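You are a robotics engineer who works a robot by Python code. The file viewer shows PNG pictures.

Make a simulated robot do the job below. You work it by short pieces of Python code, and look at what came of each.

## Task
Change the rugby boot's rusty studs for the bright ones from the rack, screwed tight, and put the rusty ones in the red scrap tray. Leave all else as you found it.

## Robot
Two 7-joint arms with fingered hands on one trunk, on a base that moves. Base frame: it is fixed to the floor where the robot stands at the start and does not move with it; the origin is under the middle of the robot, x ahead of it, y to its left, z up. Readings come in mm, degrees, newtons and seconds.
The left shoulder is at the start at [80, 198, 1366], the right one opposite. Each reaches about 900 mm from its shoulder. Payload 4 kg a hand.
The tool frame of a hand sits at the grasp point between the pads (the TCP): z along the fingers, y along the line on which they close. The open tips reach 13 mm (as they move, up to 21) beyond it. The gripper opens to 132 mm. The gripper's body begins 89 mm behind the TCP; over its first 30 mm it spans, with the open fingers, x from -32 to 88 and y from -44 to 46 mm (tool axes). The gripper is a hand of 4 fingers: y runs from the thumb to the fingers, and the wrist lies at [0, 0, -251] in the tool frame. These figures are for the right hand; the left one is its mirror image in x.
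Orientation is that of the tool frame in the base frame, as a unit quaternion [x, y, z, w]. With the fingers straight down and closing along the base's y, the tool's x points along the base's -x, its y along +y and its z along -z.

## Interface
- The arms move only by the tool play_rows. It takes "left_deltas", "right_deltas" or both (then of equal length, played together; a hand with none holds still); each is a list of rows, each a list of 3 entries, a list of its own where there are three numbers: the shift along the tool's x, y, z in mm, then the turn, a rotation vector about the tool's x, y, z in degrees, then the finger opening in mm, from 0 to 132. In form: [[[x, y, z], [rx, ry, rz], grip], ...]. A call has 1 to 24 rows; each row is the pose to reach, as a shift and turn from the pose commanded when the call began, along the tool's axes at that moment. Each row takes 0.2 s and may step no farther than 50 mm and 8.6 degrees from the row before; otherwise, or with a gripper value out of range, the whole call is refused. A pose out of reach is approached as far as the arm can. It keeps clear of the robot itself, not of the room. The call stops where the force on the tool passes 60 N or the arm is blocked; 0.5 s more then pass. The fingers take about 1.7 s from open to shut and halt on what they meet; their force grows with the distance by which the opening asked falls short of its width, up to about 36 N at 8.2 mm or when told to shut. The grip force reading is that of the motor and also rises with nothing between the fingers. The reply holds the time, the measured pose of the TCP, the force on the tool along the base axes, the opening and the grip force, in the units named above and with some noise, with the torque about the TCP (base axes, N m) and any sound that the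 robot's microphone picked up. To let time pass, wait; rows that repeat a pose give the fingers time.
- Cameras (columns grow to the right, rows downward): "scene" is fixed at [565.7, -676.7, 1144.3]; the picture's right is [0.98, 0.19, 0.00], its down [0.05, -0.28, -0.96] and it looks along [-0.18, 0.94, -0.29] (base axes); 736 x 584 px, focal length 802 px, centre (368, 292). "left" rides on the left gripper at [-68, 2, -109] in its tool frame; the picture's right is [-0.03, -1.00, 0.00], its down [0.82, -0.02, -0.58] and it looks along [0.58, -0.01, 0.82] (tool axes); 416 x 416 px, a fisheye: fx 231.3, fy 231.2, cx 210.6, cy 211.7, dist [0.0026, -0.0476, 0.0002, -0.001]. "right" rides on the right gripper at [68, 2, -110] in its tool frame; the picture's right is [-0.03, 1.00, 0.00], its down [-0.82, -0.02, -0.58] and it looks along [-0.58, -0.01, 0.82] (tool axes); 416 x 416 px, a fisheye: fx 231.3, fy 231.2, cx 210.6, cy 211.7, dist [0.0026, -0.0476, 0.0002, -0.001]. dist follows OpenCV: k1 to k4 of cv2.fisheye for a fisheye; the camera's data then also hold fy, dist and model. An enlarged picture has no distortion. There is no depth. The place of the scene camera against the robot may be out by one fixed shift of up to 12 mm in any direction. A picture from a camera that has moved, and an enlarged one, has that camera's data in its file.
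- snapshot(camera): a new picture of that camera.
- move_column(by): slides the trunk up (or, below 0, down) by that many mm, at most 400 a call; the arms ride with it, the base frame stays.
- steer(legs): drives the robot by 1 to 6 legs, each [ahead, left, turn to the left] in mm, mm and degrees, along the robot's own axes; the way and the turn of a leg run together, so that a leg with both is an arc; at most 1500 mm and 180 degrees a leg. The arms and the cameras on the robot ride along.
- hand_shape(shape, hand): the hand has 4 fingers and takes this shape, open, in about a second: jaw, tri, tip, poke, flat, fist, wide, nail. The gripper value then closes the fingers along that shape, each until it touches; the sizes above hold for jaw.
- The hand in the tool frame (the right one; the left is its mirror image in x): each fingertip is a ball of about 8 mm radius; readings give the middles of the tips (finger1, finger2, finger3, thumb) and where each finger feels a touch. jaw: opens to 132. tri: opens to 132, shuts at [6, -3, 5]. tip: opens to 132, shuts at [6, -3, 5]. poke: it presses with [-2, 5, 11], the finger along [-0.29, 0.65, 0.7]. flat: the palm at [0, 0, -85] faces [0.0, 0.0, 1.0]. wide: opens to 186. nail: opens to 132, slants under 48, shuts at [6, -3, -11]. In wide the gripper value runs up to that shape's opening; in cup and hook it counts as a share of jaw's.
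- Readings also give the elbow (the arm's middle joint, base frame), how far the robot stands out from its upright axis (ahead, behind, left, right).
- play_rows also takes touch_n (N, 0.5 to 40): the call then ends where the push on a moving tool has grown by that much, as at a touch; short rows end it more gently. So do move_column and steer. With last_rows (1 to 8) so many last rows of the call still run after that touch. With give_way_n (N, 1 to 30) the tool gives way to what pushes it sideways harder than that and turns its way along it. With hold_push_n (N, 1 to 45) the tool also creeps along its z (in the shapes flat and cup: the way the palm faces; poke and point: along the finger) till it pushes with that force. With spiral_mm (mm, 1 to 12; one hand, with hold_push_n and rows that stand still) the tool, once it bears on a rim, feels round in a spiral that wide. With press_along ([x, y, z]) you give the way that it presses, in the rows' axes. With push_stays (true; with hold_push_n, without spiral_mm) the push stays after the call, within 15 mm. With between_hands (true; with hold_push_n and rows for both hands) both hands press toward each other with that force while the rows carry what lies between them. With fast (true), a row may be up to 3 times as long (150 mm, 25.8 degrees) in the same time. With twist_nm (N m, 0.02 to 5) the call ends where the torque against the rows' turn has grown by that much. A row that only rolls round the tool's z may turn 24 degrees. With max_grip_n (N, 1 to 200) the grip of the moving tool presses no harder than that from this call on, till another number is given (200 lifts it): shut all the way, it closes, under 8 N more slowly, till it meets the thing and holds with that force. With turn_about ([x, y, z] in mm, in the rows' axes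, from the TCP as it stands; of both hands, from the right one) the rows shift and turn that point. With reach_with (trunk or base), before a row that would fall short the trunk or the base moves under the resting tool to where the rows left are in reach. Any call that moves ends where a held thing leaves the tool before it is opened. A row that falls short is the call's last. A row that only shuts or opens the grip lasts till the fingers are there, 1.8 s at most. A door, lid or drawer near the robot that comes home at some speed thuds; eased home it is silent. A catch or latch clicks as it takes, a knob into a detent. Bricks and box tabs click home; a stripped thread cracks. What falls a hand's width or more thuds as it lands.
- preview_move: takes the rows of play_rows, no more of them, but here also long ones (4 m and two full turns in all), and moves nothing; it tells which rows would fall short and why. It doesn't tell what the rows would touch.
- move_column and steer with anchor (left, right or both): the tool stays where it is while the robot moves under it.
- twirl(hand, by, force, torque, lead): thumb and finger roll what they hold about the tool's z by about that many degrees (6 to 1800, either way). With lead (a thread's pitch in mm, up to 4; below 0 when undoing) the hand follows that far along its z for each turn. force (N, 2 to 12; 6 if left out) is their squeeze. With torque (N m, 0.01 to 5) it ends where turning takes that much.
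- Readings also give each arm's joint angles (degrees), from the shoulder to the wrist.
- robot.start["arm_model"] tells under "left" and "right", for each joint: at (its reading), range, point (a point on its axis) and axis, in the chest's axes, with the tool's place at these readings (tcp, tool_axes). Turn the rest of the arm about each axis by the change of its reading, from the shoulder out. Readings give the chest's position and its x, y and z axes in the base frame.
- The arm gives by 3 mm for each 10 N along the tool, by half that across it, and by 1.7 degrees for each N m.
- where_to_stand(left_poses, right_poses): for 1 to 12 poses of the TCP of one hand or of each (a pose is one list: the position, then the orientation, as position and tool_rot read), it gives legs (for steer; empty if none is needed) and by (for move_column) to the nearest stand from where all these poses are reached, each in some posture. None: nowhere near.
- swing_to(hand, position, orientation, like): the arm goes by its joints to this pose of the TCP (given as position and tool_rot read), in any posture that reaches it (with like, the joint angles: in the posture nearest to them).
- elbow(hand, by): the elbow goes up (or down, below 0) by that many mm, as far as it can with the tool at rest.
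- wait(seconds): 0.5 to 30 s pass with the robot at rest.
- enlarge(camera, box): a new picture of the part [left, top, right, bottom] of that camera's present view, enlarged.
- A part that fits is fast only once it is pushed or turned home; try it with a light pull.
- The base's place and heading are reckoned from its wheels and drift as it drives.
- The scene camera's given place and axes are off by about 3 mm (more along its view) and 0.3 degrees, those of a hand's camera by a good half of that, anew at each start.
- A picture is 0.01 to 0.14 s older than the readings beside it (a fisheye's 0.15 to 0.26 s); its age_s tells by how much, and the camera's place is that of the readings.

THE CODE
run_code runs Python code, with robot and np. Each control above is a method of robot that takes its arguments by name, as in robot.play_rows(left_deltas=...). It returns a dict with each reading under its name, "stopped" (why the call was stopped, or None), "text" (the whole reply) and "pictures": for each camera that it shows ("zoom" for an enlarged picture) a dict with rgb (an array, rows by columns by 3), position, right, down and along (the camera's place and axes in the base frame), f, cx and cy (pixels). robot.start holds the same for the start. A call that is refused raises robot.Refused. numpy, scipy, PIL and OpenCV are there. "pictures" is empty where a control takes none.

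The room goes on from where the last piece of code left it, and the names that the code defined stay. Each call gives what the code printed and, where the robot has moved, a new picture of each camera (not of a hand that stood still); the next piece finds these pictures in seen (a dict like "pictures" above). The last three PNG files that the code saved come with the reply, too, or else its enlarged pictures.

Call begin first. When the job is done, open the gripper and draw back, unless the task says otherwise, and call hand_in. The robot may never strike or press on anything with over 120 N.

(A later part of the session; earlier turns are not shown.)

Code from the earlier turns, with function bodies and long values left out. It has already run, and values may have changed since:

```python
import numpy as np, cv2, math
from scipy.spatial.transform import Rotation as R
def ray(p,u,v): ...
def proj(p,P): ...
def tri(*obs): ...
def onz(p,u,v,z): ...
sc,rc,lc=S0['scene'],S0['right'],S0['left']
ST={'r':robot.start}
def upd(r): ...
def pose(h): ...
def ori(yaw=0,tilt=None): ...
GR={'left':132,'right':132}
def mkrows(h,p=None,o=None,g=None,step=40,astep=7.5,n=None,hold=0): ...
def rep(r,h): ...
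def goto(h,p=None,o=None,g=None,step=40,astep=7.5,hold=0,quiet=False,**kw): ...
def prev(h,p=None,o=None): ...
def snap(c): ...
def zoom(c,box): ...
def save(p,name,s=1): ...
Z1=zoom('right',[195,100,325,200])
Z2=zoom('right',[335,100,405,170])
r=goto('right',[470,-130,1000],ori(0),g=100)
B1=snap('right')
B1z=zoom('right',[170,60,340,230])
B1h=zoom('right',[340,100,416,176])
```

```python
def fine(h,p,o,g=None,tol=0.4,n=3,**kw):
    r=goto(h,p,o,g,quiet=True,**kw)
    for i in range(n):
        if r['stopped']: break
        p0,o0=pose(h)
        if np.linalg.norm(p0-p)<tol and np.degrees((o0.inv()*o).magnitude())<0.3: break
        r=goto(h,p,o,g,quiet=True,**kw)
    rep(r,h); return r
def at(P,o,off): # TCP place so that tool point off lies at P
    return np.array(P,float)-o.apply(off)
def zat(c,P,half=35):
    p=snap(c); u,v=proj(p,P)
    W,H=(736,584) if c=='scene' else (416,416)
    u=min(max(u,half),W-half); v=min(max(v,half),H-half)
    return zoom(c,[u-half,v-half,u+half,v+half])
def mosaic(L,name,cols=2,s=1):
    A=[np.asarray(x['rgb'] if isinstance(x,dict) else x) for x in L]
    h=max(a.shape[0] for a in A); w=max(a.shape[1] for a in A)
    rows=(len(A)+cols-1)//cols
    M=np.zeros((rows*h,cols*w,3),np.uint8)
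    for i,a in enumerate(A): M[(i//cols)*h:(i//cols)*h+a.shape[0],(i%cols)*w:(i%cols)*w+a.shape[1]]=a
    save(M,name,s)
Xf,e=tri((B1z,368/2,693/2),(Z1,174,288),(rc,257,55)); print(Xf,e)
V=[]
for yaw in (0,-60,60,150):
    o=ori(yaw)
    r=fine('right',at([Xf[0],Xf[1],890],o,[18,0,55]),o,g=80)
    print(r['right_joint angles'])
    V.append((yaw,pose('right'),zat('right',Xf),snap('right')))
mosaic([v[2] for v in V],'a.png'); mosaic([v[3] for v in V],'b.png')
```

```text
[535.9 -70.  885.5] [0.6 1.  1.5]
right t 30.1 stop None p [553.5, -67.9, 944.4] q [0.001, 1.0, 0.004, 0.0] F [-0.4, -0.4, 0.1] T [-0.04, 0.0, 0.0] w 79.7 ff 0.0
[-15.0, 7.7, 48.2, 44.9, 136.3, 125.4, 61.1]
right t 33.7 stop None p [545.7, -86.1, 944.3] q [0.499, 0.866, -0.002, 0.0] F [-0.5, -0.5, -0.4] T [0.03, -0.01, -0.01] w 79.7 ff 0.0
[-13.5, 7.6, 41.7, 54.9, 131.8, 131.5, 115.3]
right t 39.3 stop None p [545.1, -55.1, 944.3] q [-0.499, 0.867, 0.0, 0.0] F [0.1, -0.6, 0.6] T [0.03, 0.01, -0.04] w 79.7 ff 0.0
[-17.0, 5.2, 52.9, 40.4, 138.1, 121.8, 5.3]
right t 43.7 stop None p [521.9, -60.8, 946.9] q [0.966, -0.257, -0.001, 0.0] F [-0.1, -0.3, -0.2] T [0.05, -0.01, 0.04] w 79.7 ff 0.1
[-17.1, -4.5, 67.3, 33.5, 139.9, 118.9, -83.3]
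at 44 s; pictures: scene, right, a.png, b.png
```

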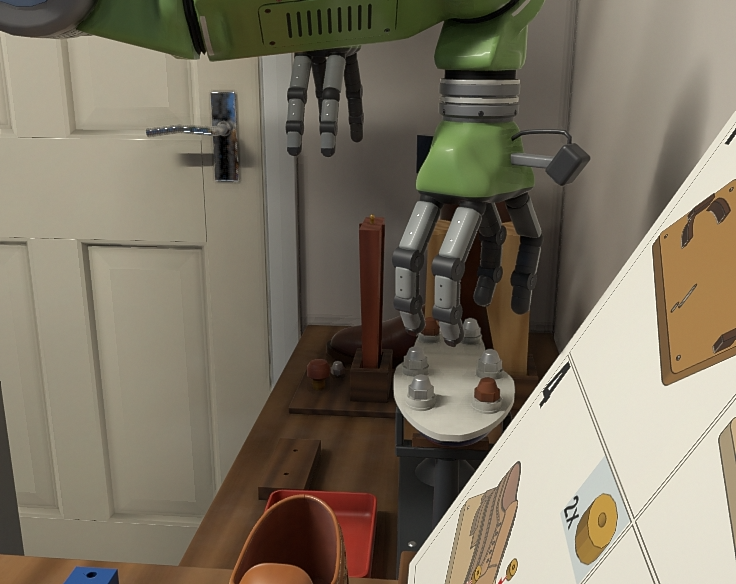

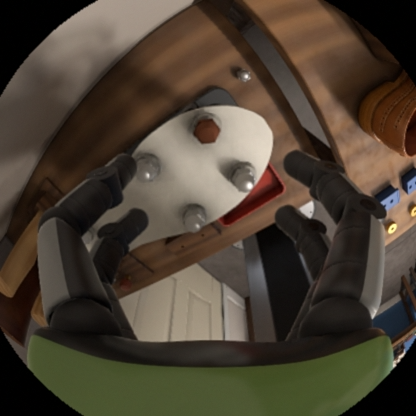

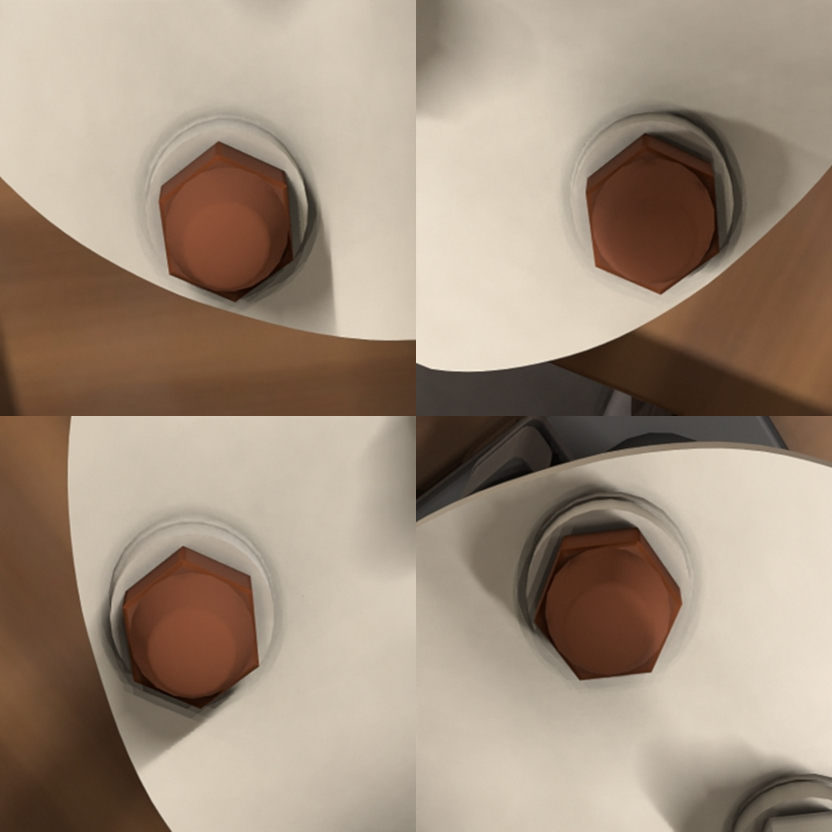

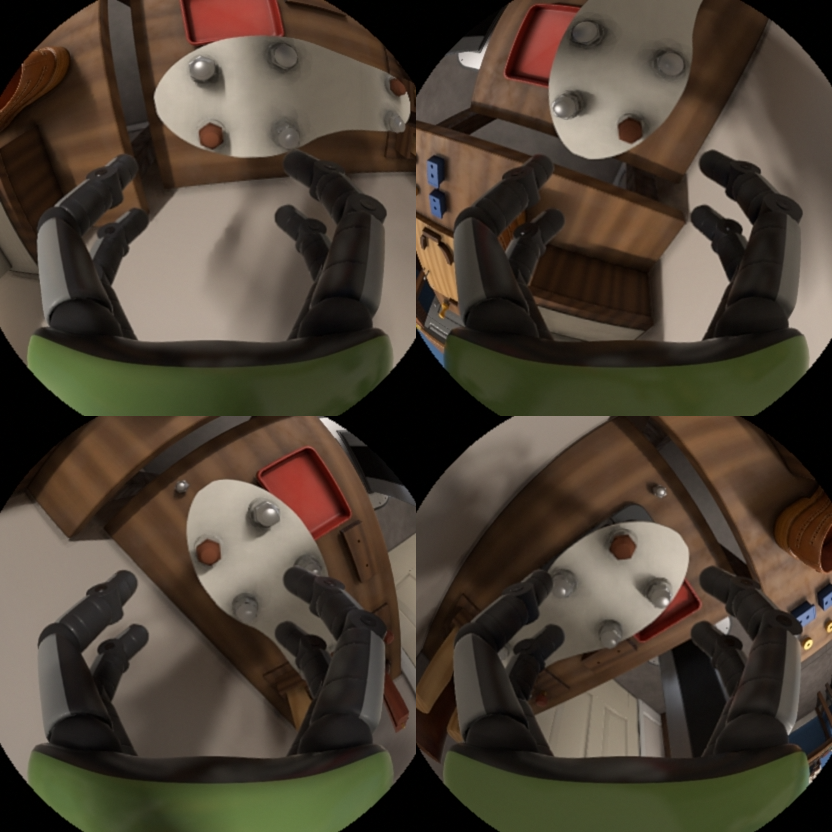

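```python
from scipy.optimize import least_squares
C=[np.array([(161,199),(219,156),(286,185),(293,262),(235,301),(170,274)]),
np.array([(586,191),(646,148),(714,177),(720,254),(661,294),(596,267)])-[416,0],
np.array([(124,606),(182,561),(251,589),(259,666),(200,708),(133,681)])-[0,416],
np.array([(562,558),(641,546),(682,603),(653,671),(581,680),(534,622)])-[416,416]]
X,e=tri(*[(v[2],*c.mean(0)) for v,c in zip(V,C)]); print(X,e)
for v,c in zip(V,C):
    P=np.array([onz(v[2],*q,X[2]) for q in c]); m=P.mean(0); d=P-m
    print(v[0],m,np.linalg.norm(d,axis=1),np.degrees(np.arctan2(d[:,1],d[:,0]))%60, v[1][1].inv().apply(v[2]['position']-v[1][0]))
o=ori(150); p=at([Xf[0],Xf[1],890],o,[18,0,55])
print('target',p)
for d in ([0,0,0],[1,0,0],[1,0,0],[1,0,0],[-1,0,0],[-1,0,0],[-1,0,0],[0,1,0],[0,1,0],[0,-1,0],[0,-1,0],[0,0,1],[0,0,-1],[0,0,0]):
    r=upd(robot.play_rows(right_deltas=[[o.inv().apply(d).tolist(),[0,0,0],80]])); print(d,r['right_position'],r['right_tool_rot'],r['time_s'])
```

```text
[539.2 -69.  878.3] [1.3 1.  1.  0.6]
0 [538.7 -67.9 878.3] [10.5 10.5 10.5 10.7 10.5 10.6] [3.  5.  6.2 3.2 4.9 5.2] [  67.9    0.4 -109. ]
-60 [540.2 -69.7 878.3] [10.8 10.5 10.7 10.9 10.6 10.7] [4.  5.4 5.8 4.4 5.2 5.5] [  66.3    1.7 -111.1]
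60 [539.4 -69.9 878.3] [10.5 10.5 10.7 10.7 10.7 10.8] [4.1 5.3 6.6 4.8 4.9 5.3] [  69.2    0.2 -109.1]
150 [538.5 -68.6 878.3] [10.2 10.5 10.7 10.5 10.5 10.9] [8.6 2.7 7.5 7.  4.8 4.3] [  68.5    2.7 -108.6]
target [520.3 -61.  945. ]
[0, 0, 0] [521.7, -60.8, 946.9] [0.966, -0.258, -0.001, 0.0] 44.0
[1, 0, 0] [521.9, -60.8, 947.4] [0.966, -0.258, -0.001, 0.0] 44.5
[1, 0, 0] [523.0, -62.1, 945.9] [0.966, -0.258, -0.001, 0.0] 45.0
[1, 0, 0] [523.1, -62.0, 946.2] [0.966, -0.258, -0.001, 0.0] 45.4
[-1, 0, 0] [523.1, -62.0, 946.2] [0.966, -0.258, -0.001, 0.0] 45.7
[-1, 0, 0] [521.5, -61.4, 946.2] [0.966, -0.258, -0.001, 0.0] 46.1
[-1, 0, 0] [520.0, -60.6, 947.5] [0.966, -0.258, -0.001, 0.0] 46.5
[0, 1, 0] [520.9, -61.7, 944.9] [0.966, -0.258, -0.001, 0.0] 46.9
[0, 1, 0] [522.9, -58.9, 945.9] [0.966, -0.258, -0.001, 0.0] 47.4
[0, -1, 0] [521.5, -59.4, 945.2] [0.966, -0.258, -0.001, 0.0] 47.8
[0, -1, 0] [520.5, -61.0, 947.0] [0.966, -0.258, -0.001, 0.0] 48.5
[0, 0, 1] [521.2, -60.8, 948.3] [0.966, -0.258, -0.001, 0.0] 49.1
[0, 0, -1] [521.8, -60.9, 946.4] [0.966, -0.258, -0.001, 0.0] 49.8
[0, 0, 0] [521.0, -60.5, 946.4] [0.966, -0.258, -0.001, 0.0] 50.1
at 50 s; pictures: scene
```

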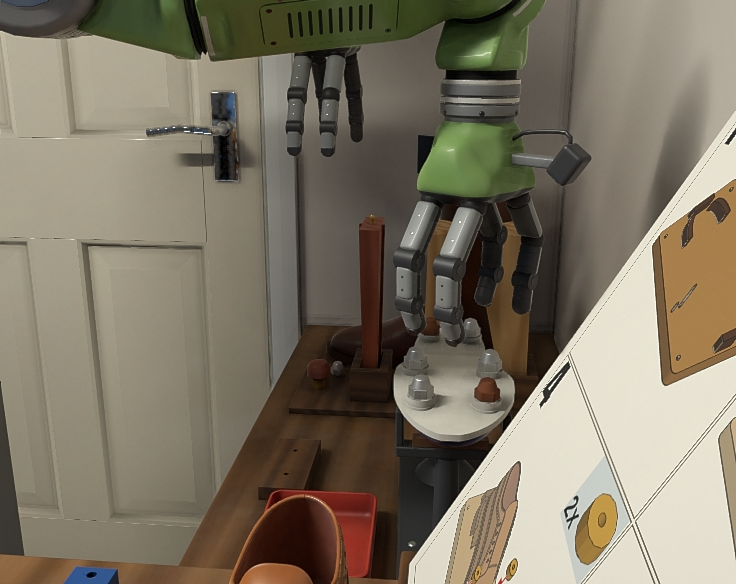

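```python
CMD={'right':[np.array([521.3,-60.9,946.4]),ori(150)],'left':[np.array([335.4,223.1,1050.6]),ori(0)]}
def meas(h):
    r=ST['r']; return np.array(r[h+'_position'],float),R.from_quat(r[h+'_tool_rot'])
def pose(h): return CMD[h][0].copy(),CMD[h][1]
def sync(h): CMD[h]=list(meas(h))
def goto(h,p=None,o=None,g=None,step=40,astep=7.5,hold=0,quiet=False,gain=0.25,**kw):
    p0,o0=pose(h)
    p=p0 if p is None else np.array(p,float)
    if o is None:o=o0
    while True:
        rows=mkrows(h,p,o,g,step,astep,hold=hold)
        more=len(rows)>24; rows=rows[:24]
        p0,o0=pose(h)
        r=upd(robot.play_rows(**{h+'_deltas':rows},**kw))
        if g is not None: GR[h]=g
        pc=p0+o0.apply(rows[-1][0]); oc=o0*R.from_rotvec(np.radians(rows[-1][1]))
        pm,om=meas(h)
        if r['stopped'] or 'hold_push_n' in kw or 'give_way_n' in kw: CMD[h]=[pm,om]
        elif np.linalg.norm(pm-pc)>6:
            print('SHORT',pm-pc); CMD[h]=[pm,om]; break
        else:
            k=gain if np.linalg.norm(r[h+'_ft_force'])<2 else 0
            CMD[h]=[pc+k*(pm-pc),R.from_rotvec(k*(om*oc.inv()).as_rotvec())*oc]
        if r['stopped'] or not more: break
    if not quiet: rep(r,h)
    return r
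L2,e=tri((B1z,168/2,520/2),(Z1,41,192),(rc,207,64),(V[3][3],660-416,491-416),(V[2][3],181,487-416)); print(L2,e)
W=[]
for yaw,p in ((150,[521,-61,946]),(90,[545,-60,946]),(90,[545,-150,946]),(0,[500,-150,946])):
    r=goto('right',p,ori(yaw),g=100)
    W.append((zat('right',L2,35),snap('right'),zat('right',L2,90)))
mosaic([w[0] for w in W],'a.png'); mosaic([w[2] for w in W],'b.png')
```

```text
[ 546.5 -136.3  688.8] [1.1 0.5 2.5 1.4 2.3]
right t 51.1 stop None p [520.3, -61.4, 945.3] q [0.966, -0.258, -0.001, 0.0] F [0.2, -0.1, 0.1] T [-0.02, 0.01, 0.01] w 98.6 ff 0.1
right t 53.3 stop None p [545.4, -60.4, 945.9] q [-0.706, 0.708, 0.001, 0.0] F [0.5, 0.5, 1.0] T [0.0, 0.01, 0.0] w 98.6 ff 0.1
right t 54.5 stop None p [544.1, -148.9, 944.9] q [0.707, -0.707, -0.002, 0.0] F [-0.7, -0.4, -0.4] T [-0.01, -0.03, -0.01] w 98.6 ff 0.1
right t 57.5 stop None p [499.4, -149.7, 945.4] q [0.001, 1.0, -0.001, 0.001] F [-0.2, 0.2, -0.2] T [-0.01, 0.0, 0.0] w 98.6 ff 0.2
at 58 s; pictures: scene, right, a.png, b.png
```

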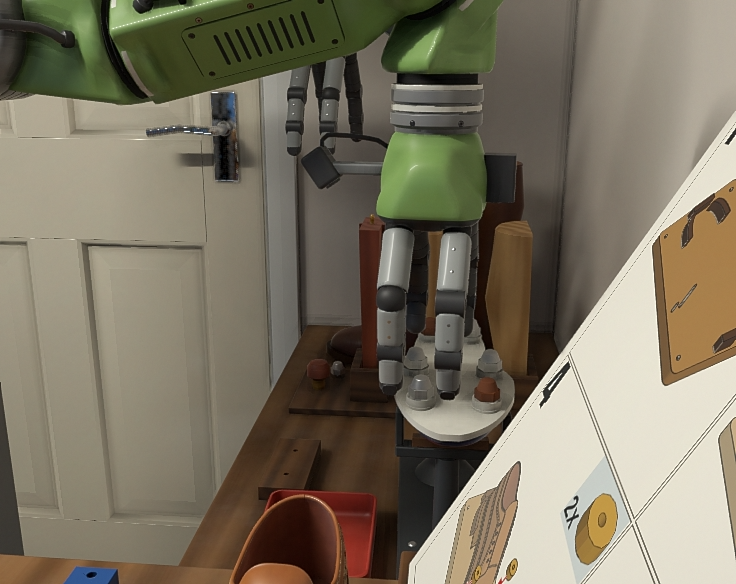

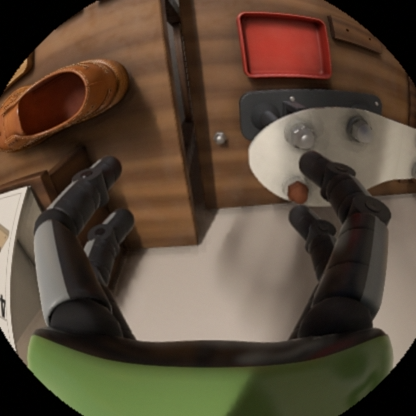

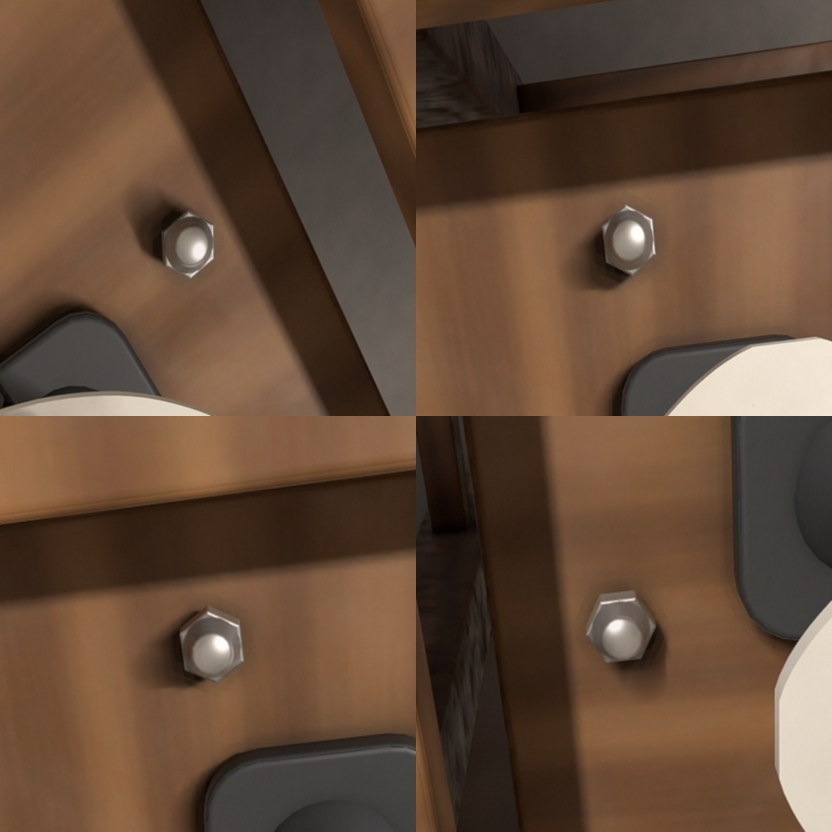

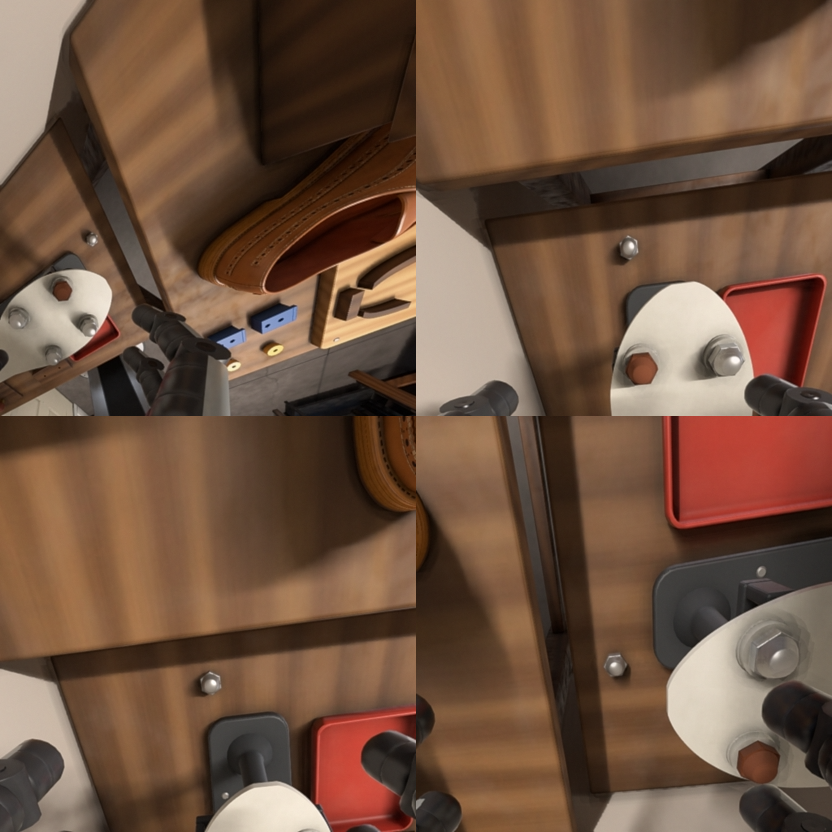

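```python
L2,e=tri((W[0][0],188,244),(W[1][0],629-416,241),(W[2][0],211,648-416),(W[3][0],621-416,631-416)); print('L2',L2,e)
def line(*views):
    N=[];b=[]
    for p,a,c in views:
        o,d1=ray(p,*a);_,d2=ray(p,*c); n=np.cross(d1,d2); n/=np.linalg.norm(n); N.append(n); b.append(n@o)
    N=np.array(N);b=np.array(b)
    out=[]
    for x in (400,550):
        s,res,_,_=np.linalg.lstsq(N[:,1:],b-N[:,0]*x,rcond=None); out.append((x,s,res))
    return out
print(line((W[1][2],(0,181),(416,121)),(W[2][2],(0,241),(416,192)),(W[3][2],(89,0),(156,416))))
print('toe',tri((W[1][2],281,282),(W[2][2],257,366),(W[3][2],252,287),(B1z,111,292)))
print('table corner',tri((W[0][2],59,118),(W[1][2],69,220)))
print('tray corner',tri((W[1][2],725-416,288),(W[2][2],317,716-416),(W[3][2],672-416,526-416),(B1z,128,146)))
print('screw',tri((W[3][2],761-416,571-416),(B1z,203,179),(Z1,205,80)))
for nm,uv in (('a',(221,33)),('b',(299,33)),('c',(305,88)),('d',(229,92))): print('tray',onz(B1,*uv,700))
print('heel rusty',tri((B1h,405/2,522/2),(Z2,172,228),(V[0][3],401,86),(lc,305,15)))
print('heel bright',tri((B1h,325/2,672/2),(Z2,140,307),(V[0][3],399,122)))
for v in V[2:3]:
    pass
print('front bright',tri((B1z,370/2,538/2),(Z1,175,182),(W[1][2],733-416,360),(W[3][2],779-416,663-416)))
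print('mid far',tri((B1z,562/2,690/2),(Z1,302,288),(V[0][3],289,137),(V[1][3],672-416,63)))
```

```text
L2 [ 546.6 -136.1  684.3] [1.5 1.3 2.2 1.4]
[(400, array([-198. ,  774.1]), array([11.5])), (550, array([-187. ,  779.1]), array([4.6]))]
toe (array([ 511.2, -115.3,  856.7]), array([7.2, 7.7, 0.4, 1.2]))
table corner (array([ 716.6, -169.5,  621.4]), array([1.3, 1.3]))
tray corner (array([440.4, -96.1, 687.8]), array([3.5, 5.3, 2.3, 5. ]))
screw (array([471.5, -21.7, 692.4]), array([0.6, 0.3, 0.6]))
tray [ 332.6 -107.4  700. ]
tray [316.7  29.  700. ]
tray [425.5  41.7 700. ]
tray [442.5 -96.  700. ]
heel rusty (array([465.4, 127.9, 869.5]), array([0.7, 1.1, 1.3, 1.7]))
heel bright (array([507. , 127.5, 871.9]), array([0.8, 0.3, 1. ]))
front bright (array([484. , -75.1, 886.3]), array([0.7, 1.5, 1.5, 0.8]))
mid far (array([537.6,  -6.4, 883.6]), array([0.5, 1.4, 1.7, 0.9]))
at 58 s; pictures: none, as the robot has not moved
```

```python
H=[]
for yaw in (11,101):
    r=goto('right',[500,-100,950],ori(yaw),g=30,hold=3)
    z=zoom('scene',[240,30,640,400]); H.append((z,meas('right'),r['right_fingertips']))
    save(z,f'h{yaw}.png',1.5)
```

```text
right t 59.0 stop None p [498.3, -99.9, 950.8] q [-0.094, 0.996, 0.003, -0.002] F [0.2, -0.3, -0.5] T [-0.03, -0.01, 0.0] w 32.8 ff 6.3
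right t 62.3 stop None p [500.2, -100.3, 948.1] q [0.773, -0.635, 0.0, -0.003] F [-0.2, 0.8, -0.1] T [0.04, -0.03, 0.01] w 30.7 ff 0.1
at 62 s; pictures: scene, right, h11.png, h101.png
```

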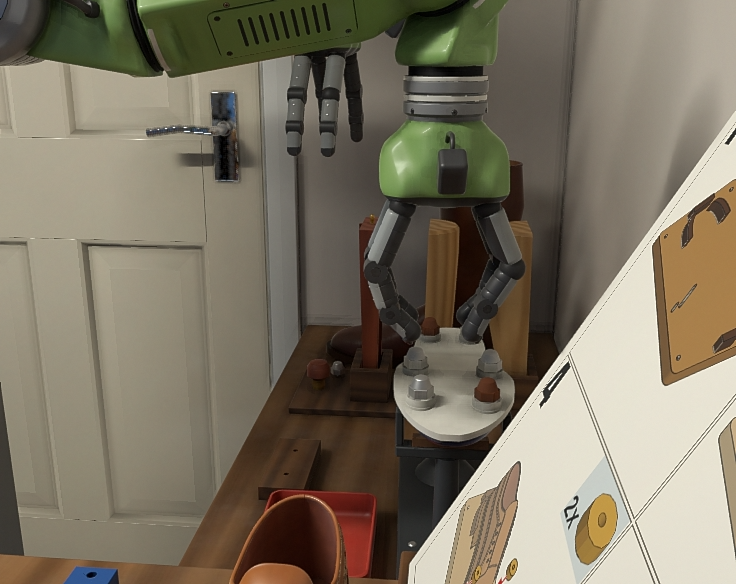

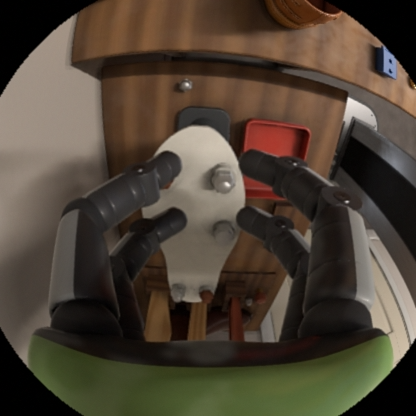

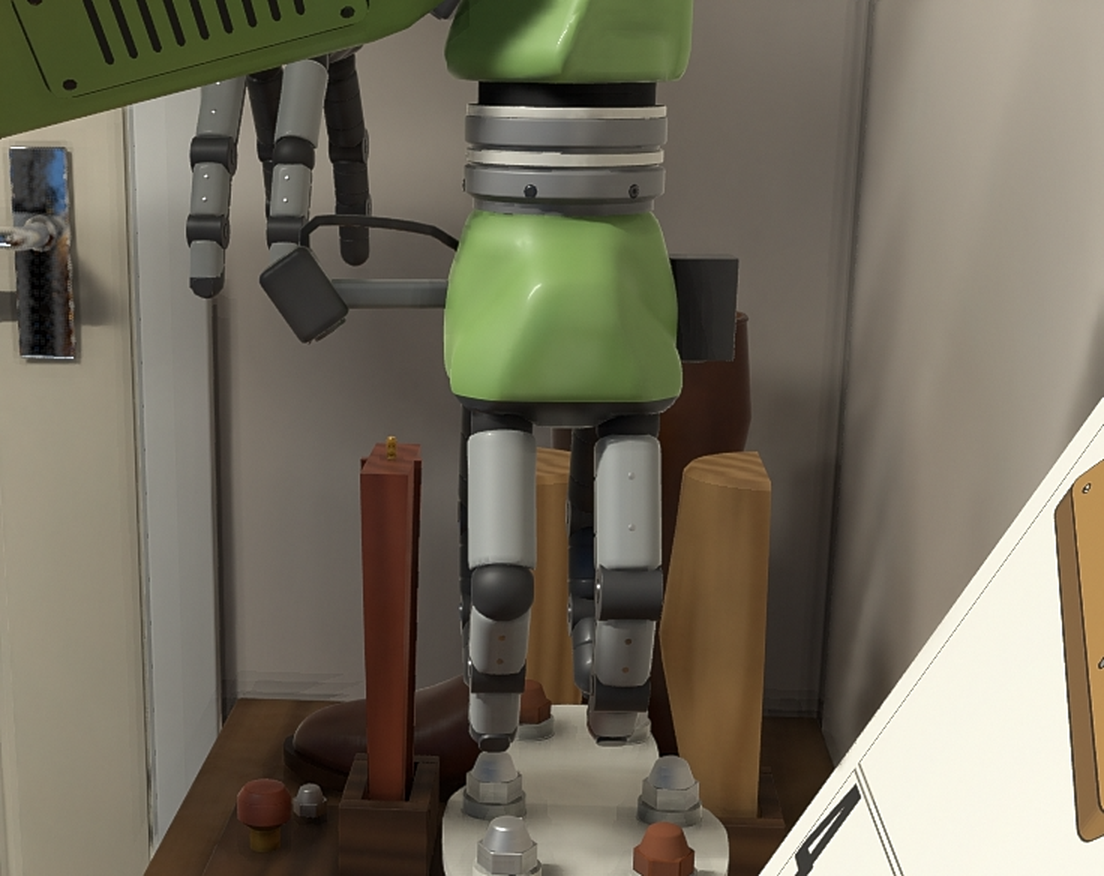

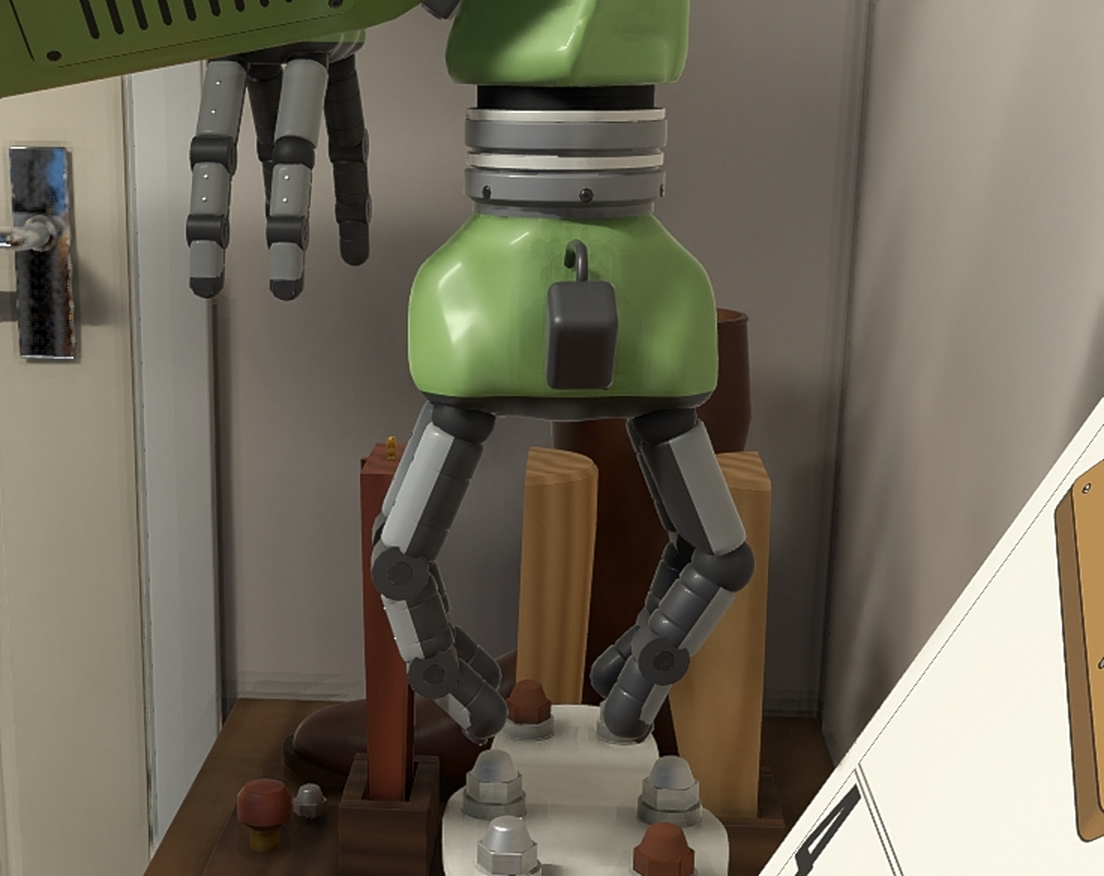

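```python
SF=np.array([539.2,-69.0,878.0])
OFF=np.array([18.,0,5])   # middle between thumb and finger1 tips
o=ori(-55)
goto('right',[520,-90,950],ori(-55),g=34)
r=goto('right',at(SF+[0,0,25],o,OFF),o,g=34,hold=2,touch_n=4)
print(r['right_joint angles'],r['right_fingertips'])
Zs=zoom('scene',[437,340,537,420]); save(Zs,'a.png',1.5); print({a:b for a,b in Zs.items() if a!='rgb'})
Zr=zat('right',SF,50); save(Zr,'b.png',2)
```

```text
right t 67.0 stop None p [521.5, -90.9, 950.7] q [0.462, 0.887, -0.003, 0.0] F [-0.2, 0.2, 0.0] T [0.0, 0.0, -0.01] w 34.5 ff 0.2
right t 69.6 stop None p [548.2, -83.9, 909.0] q [0.46, 0.888, -0.002, 0.0] F [-0.6, 0.3, -0.4] T [0.0, 0.01, 0.02] w 34.5 ff 0.1
[-13.8, 12.8, 27.8, 57.6, 137.9, 121.7, 116.6] [[17.4, 25.1, 4.5], [-18.1, 24.6, 5.4], [-17.9, -25.0, 5.0], [18.2, -24.6, 5.4]]
{'position': array([ 565.7, -676.7, 1144.3]), 'right': array([1. , 0.2, 0. ]), 'down': array([ 0.1, -0.3, -1. ]), 'along': array([-0.2,  0.9, -0.3]), 'f': 5856.5, 'cx': -500.7, 'cy': -350.4, 'age_s': 0.062}
at 70 s; pictures: scene, right, a.png, b.png
```

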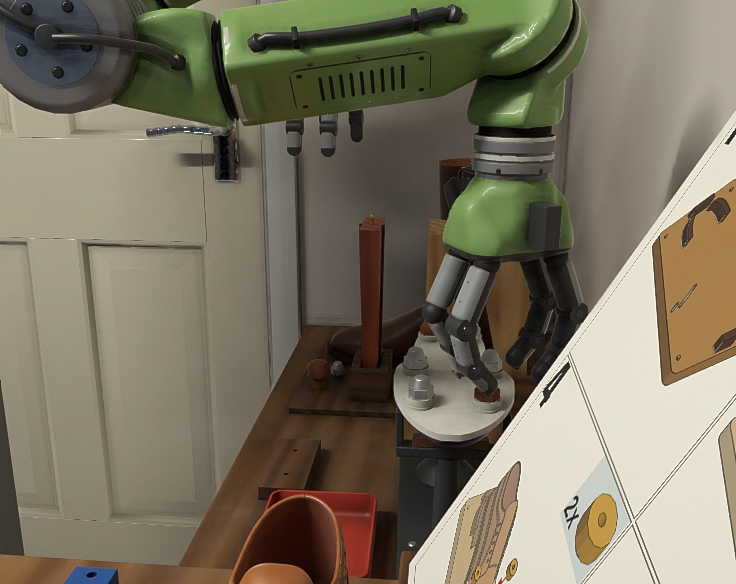

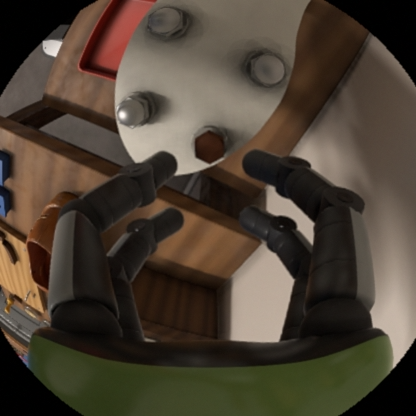

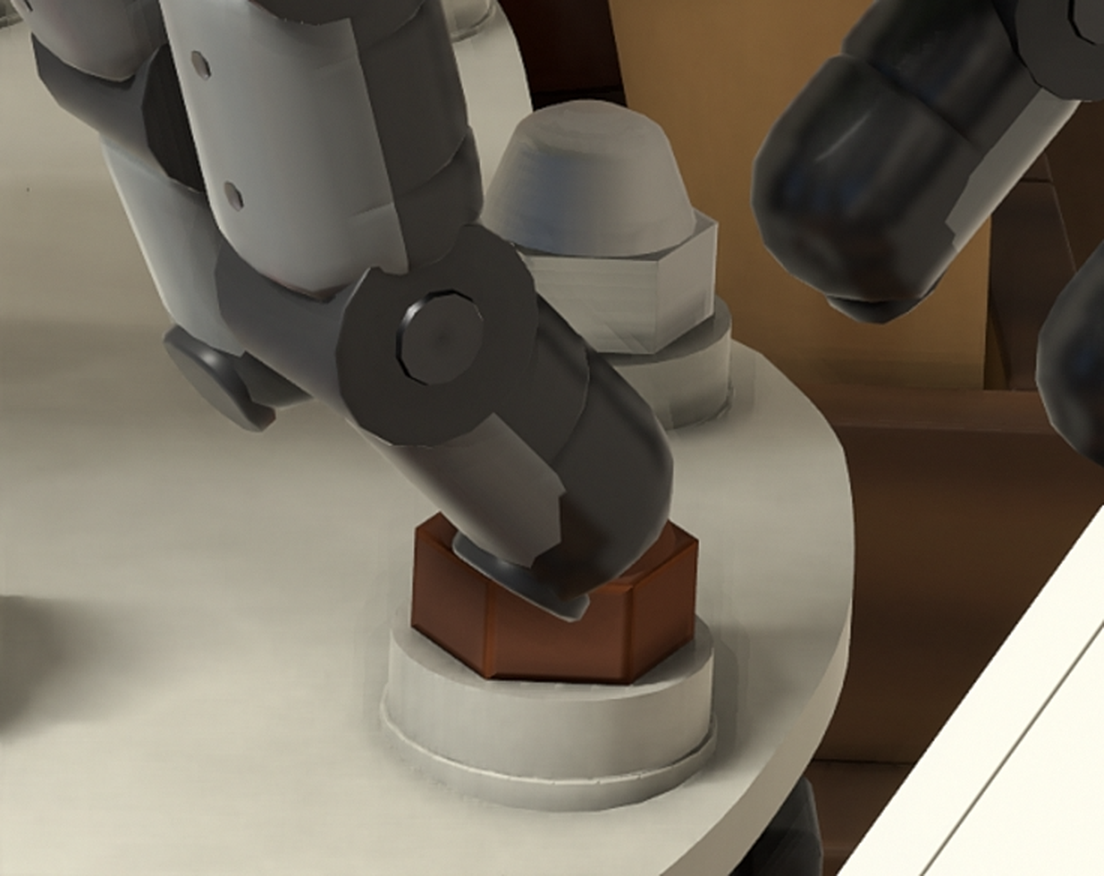

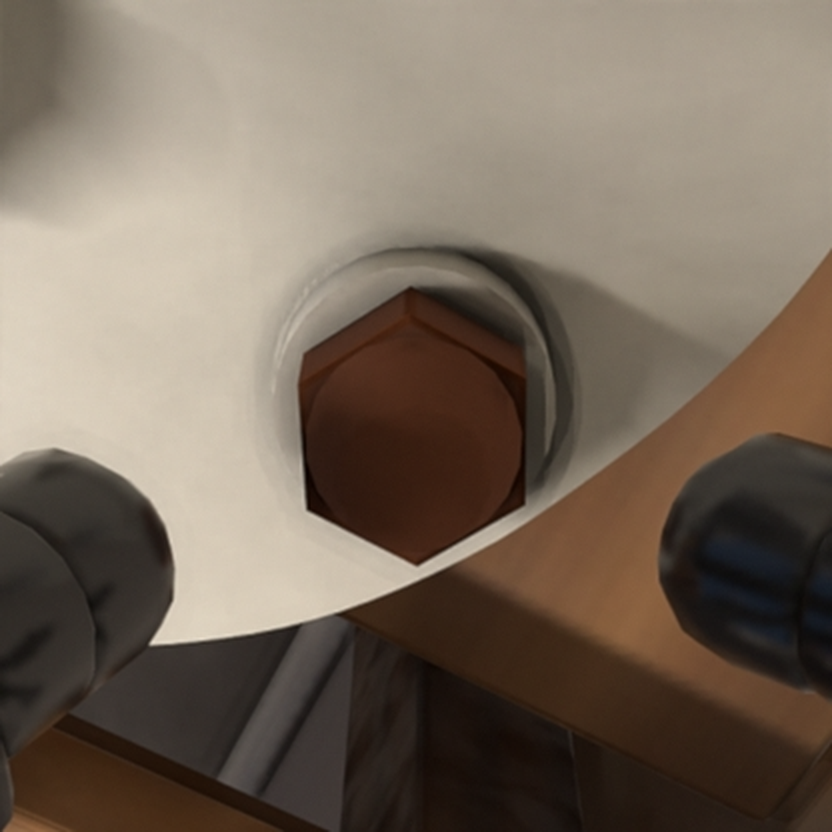

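```python
o=ori(-55)
r=goto('right',at(SF+[0,0,4],o,OFF),o,g=32,step=4,touch_n=3)
Zr=zat('right',SF,50); save(Zr,'b.png',2)
r=goto('right',at(SF+[0,0,-13],o,OFF),o,g=32,step=0.8,touch_n=2)
print(r['text'])
Zs=zoom('scene',[437,340,537,420]); save(Zs,'a.png',1.5)
```

```text
right t 71.2 stop None p [550.2, -83.6, 887.1] q [0.46, 0.888, -0.002, 0.0] F [-0.2, -0.7, 0.4] T [-0.03, 0.02, 0.05] w 31.6 ff 0.0
right t 73.9 stop stopped in row 11 (right hand): the force on the tool changed by as much as was asked; the commanded pose now lies on the row's line, as far along as the tool got p [549.2, -84.9, 881.3] q [0.46, 0.888, -0.001, 0.0] F [0.3, 0.3, -0.4] T [-0.02, -0.01, 0.03] w 31.7 ff 0.0
time_s: 73.9
left_position: [333.2, 222.8, 1049.4]
left_tool_rot: [0.0, 1.0, 0.0, -0.001]
left_ft_force: [0.2, 0.0, -0.9]
left_torque: [0.02, 0.01, 0.0]
left_gripper_width: 131.8
left_finger_force: 0.1
left_shape: jaw
left_fingertips: [[-18.1, 74.1, 4.4], [17.9, 73.5, 4.3], [18.0, -74.2, 5.2], [-17.8, -74.4, 5.4]]
left_joint angles: [5.7, -62.9, 90.7, 86.2, 62.5, -150.8, 146.8]
left_elbow: [41.7, 191.1, 1210.5]
right_position: [549.2, -84.9, 881.3]
right_tool_rot: [0.46, 0.888, -0.001, 0.0]
right_ft_force: [0.3, 0.3, -0.4]
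right_torque: [-0.02, -0.01, 0.03]
right_gripper_width: 31.7
right_finger_force: 0.0
right_shape: tip
right_fingertips: [[17.5, 24.6, 5.2], [-17.9, 23.7, 5.2], [-18.3, -23.9, 5.5], [18.0, -23.9, 5.6]]
right_joint angles: [-13.7, 14.7, 23.5, 55.9, 141.5, 115.3, 120.1]
right_elbow: [248.3, -155.9, 1147.0]
right joints allow a turn about the tool's z of: [50.0, -300.0]
trunk travel left (down, up): [-829.0, 11.0]
robot x, y, heading: [-0.7, 0.5, -0.1]
stands out: [616.0, 275.0, 306.0, 279.0]
chest position: [2.6, 1.3, 1419.6]
chest axes: [[1.0, 0.0, -0.0016], [0.0, 1.0, -0.0003], [0.0016, 0.0003, 1.0]]
stopped in row 11 (right hand): the force on the tool changed by as much as was asked; the commanded pose now lies on the row's line, as far along as the tool got
at 74 s; pictures: scene, right, b.png, a.png
```

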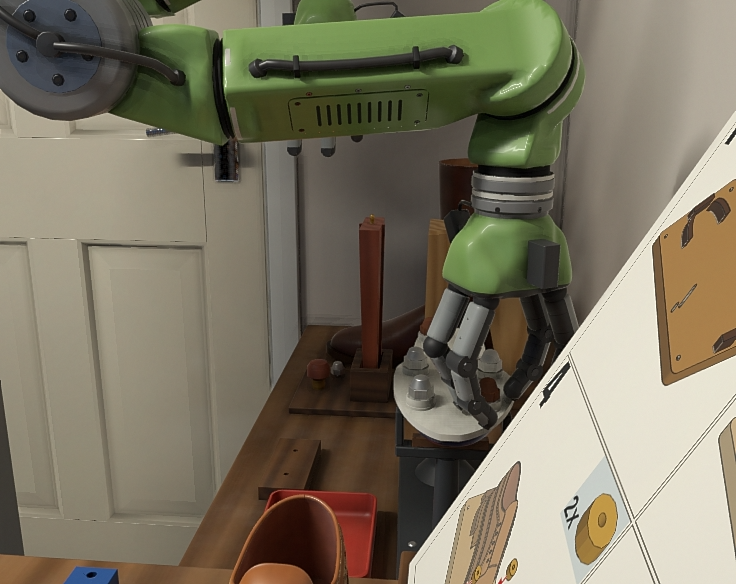

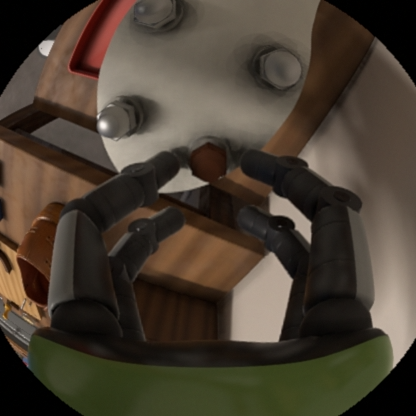

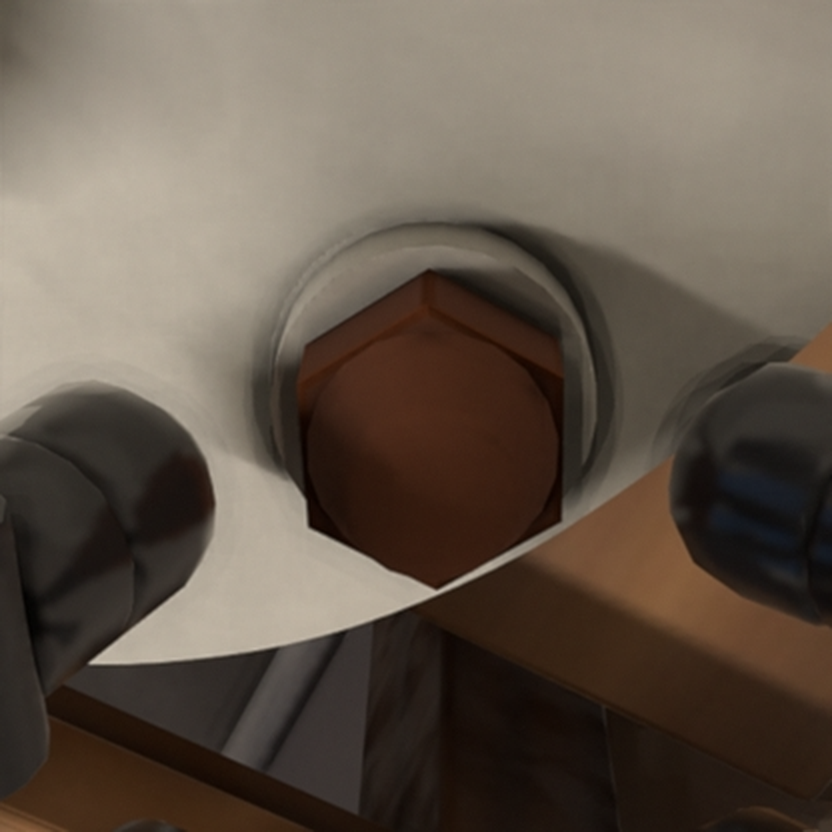

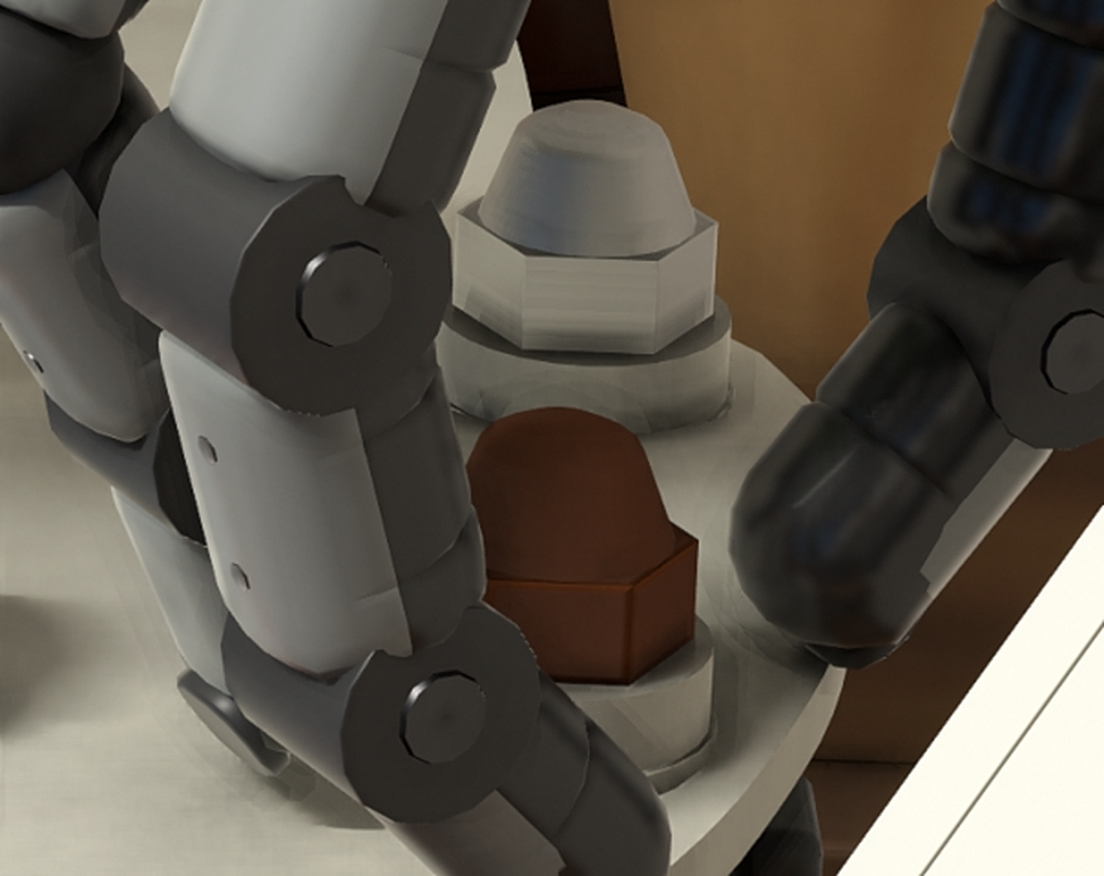

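```python
c=np.array([(298,386),(427,303),(563,378),(561,520),(436,591),(309,526)])/2
for z in (876,878,880,882):
    P=np.array([onz(Zr,*q,z) for q in c]); m=P.mean(0); print(z,m,np.linalg.norm(P-m,axis=1).mean())
o=ori(-55)
r=goto('right',at([539.2,-69,879.3],o,OFF),o,g=26,step=2)
r=goto('right',g=0,hold=3,max_grip_n=10)
def txt(r,keys=('touch','stopp','sound','fingertips','mean','allow')):
    for l in r['text'].split('\n'):
        if any(k in l for k in keys) and not l.startswith('left_') : print(l)
txt(r)
Zr=zat('right',SF,50); save(Zr,'b.png',2)
Zs=zoom('scene',[437,340,537,420]); save(Zs,'a.png',1.5)
```

```text
876 [540.4 -69.5 876. ] 10.853686782239272
878 [540.  -68.8 878. ] 10.672792002535259
880 [539.5 -68.1 880. ] 10.491897222831284
882 [539.1 -67.4 882. ] 10.311002443127308
right t 74.7 stop None p [549.9, -83.0, 883.4] q [0.465, 0.885, 0.004, 0.0] F [0.1, -0.2, 0.1] T [0.0, -0.02, 0.02] w 25.4 ff 0.1
right t 76.2 stop None p [550.5, -82.3, 884.8] q [0.465, 0.885, 0.004, 0.0] F [0.5, -0.1, 0.6] T [0.02, 0.01, -0.03] w 10.6 ff 10.3
right_mean force: [-0.18, -0.02, 0.37]
right_fingertips: [[18.2, 12.1, 5.1], [-17.6, 6.3, 3.9], [-18.5, -5.1, 4.2], [18.3, -17.1, 4.9]]
right_touch: [[17.1, 6.8, 4.2], -, -, [18.4, -11.1, 4.8]]
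right joints allow a turn about the tool's z of: [50.0, -300.0]
at 76 s; pictures: scene, right, b.png, a.png
```

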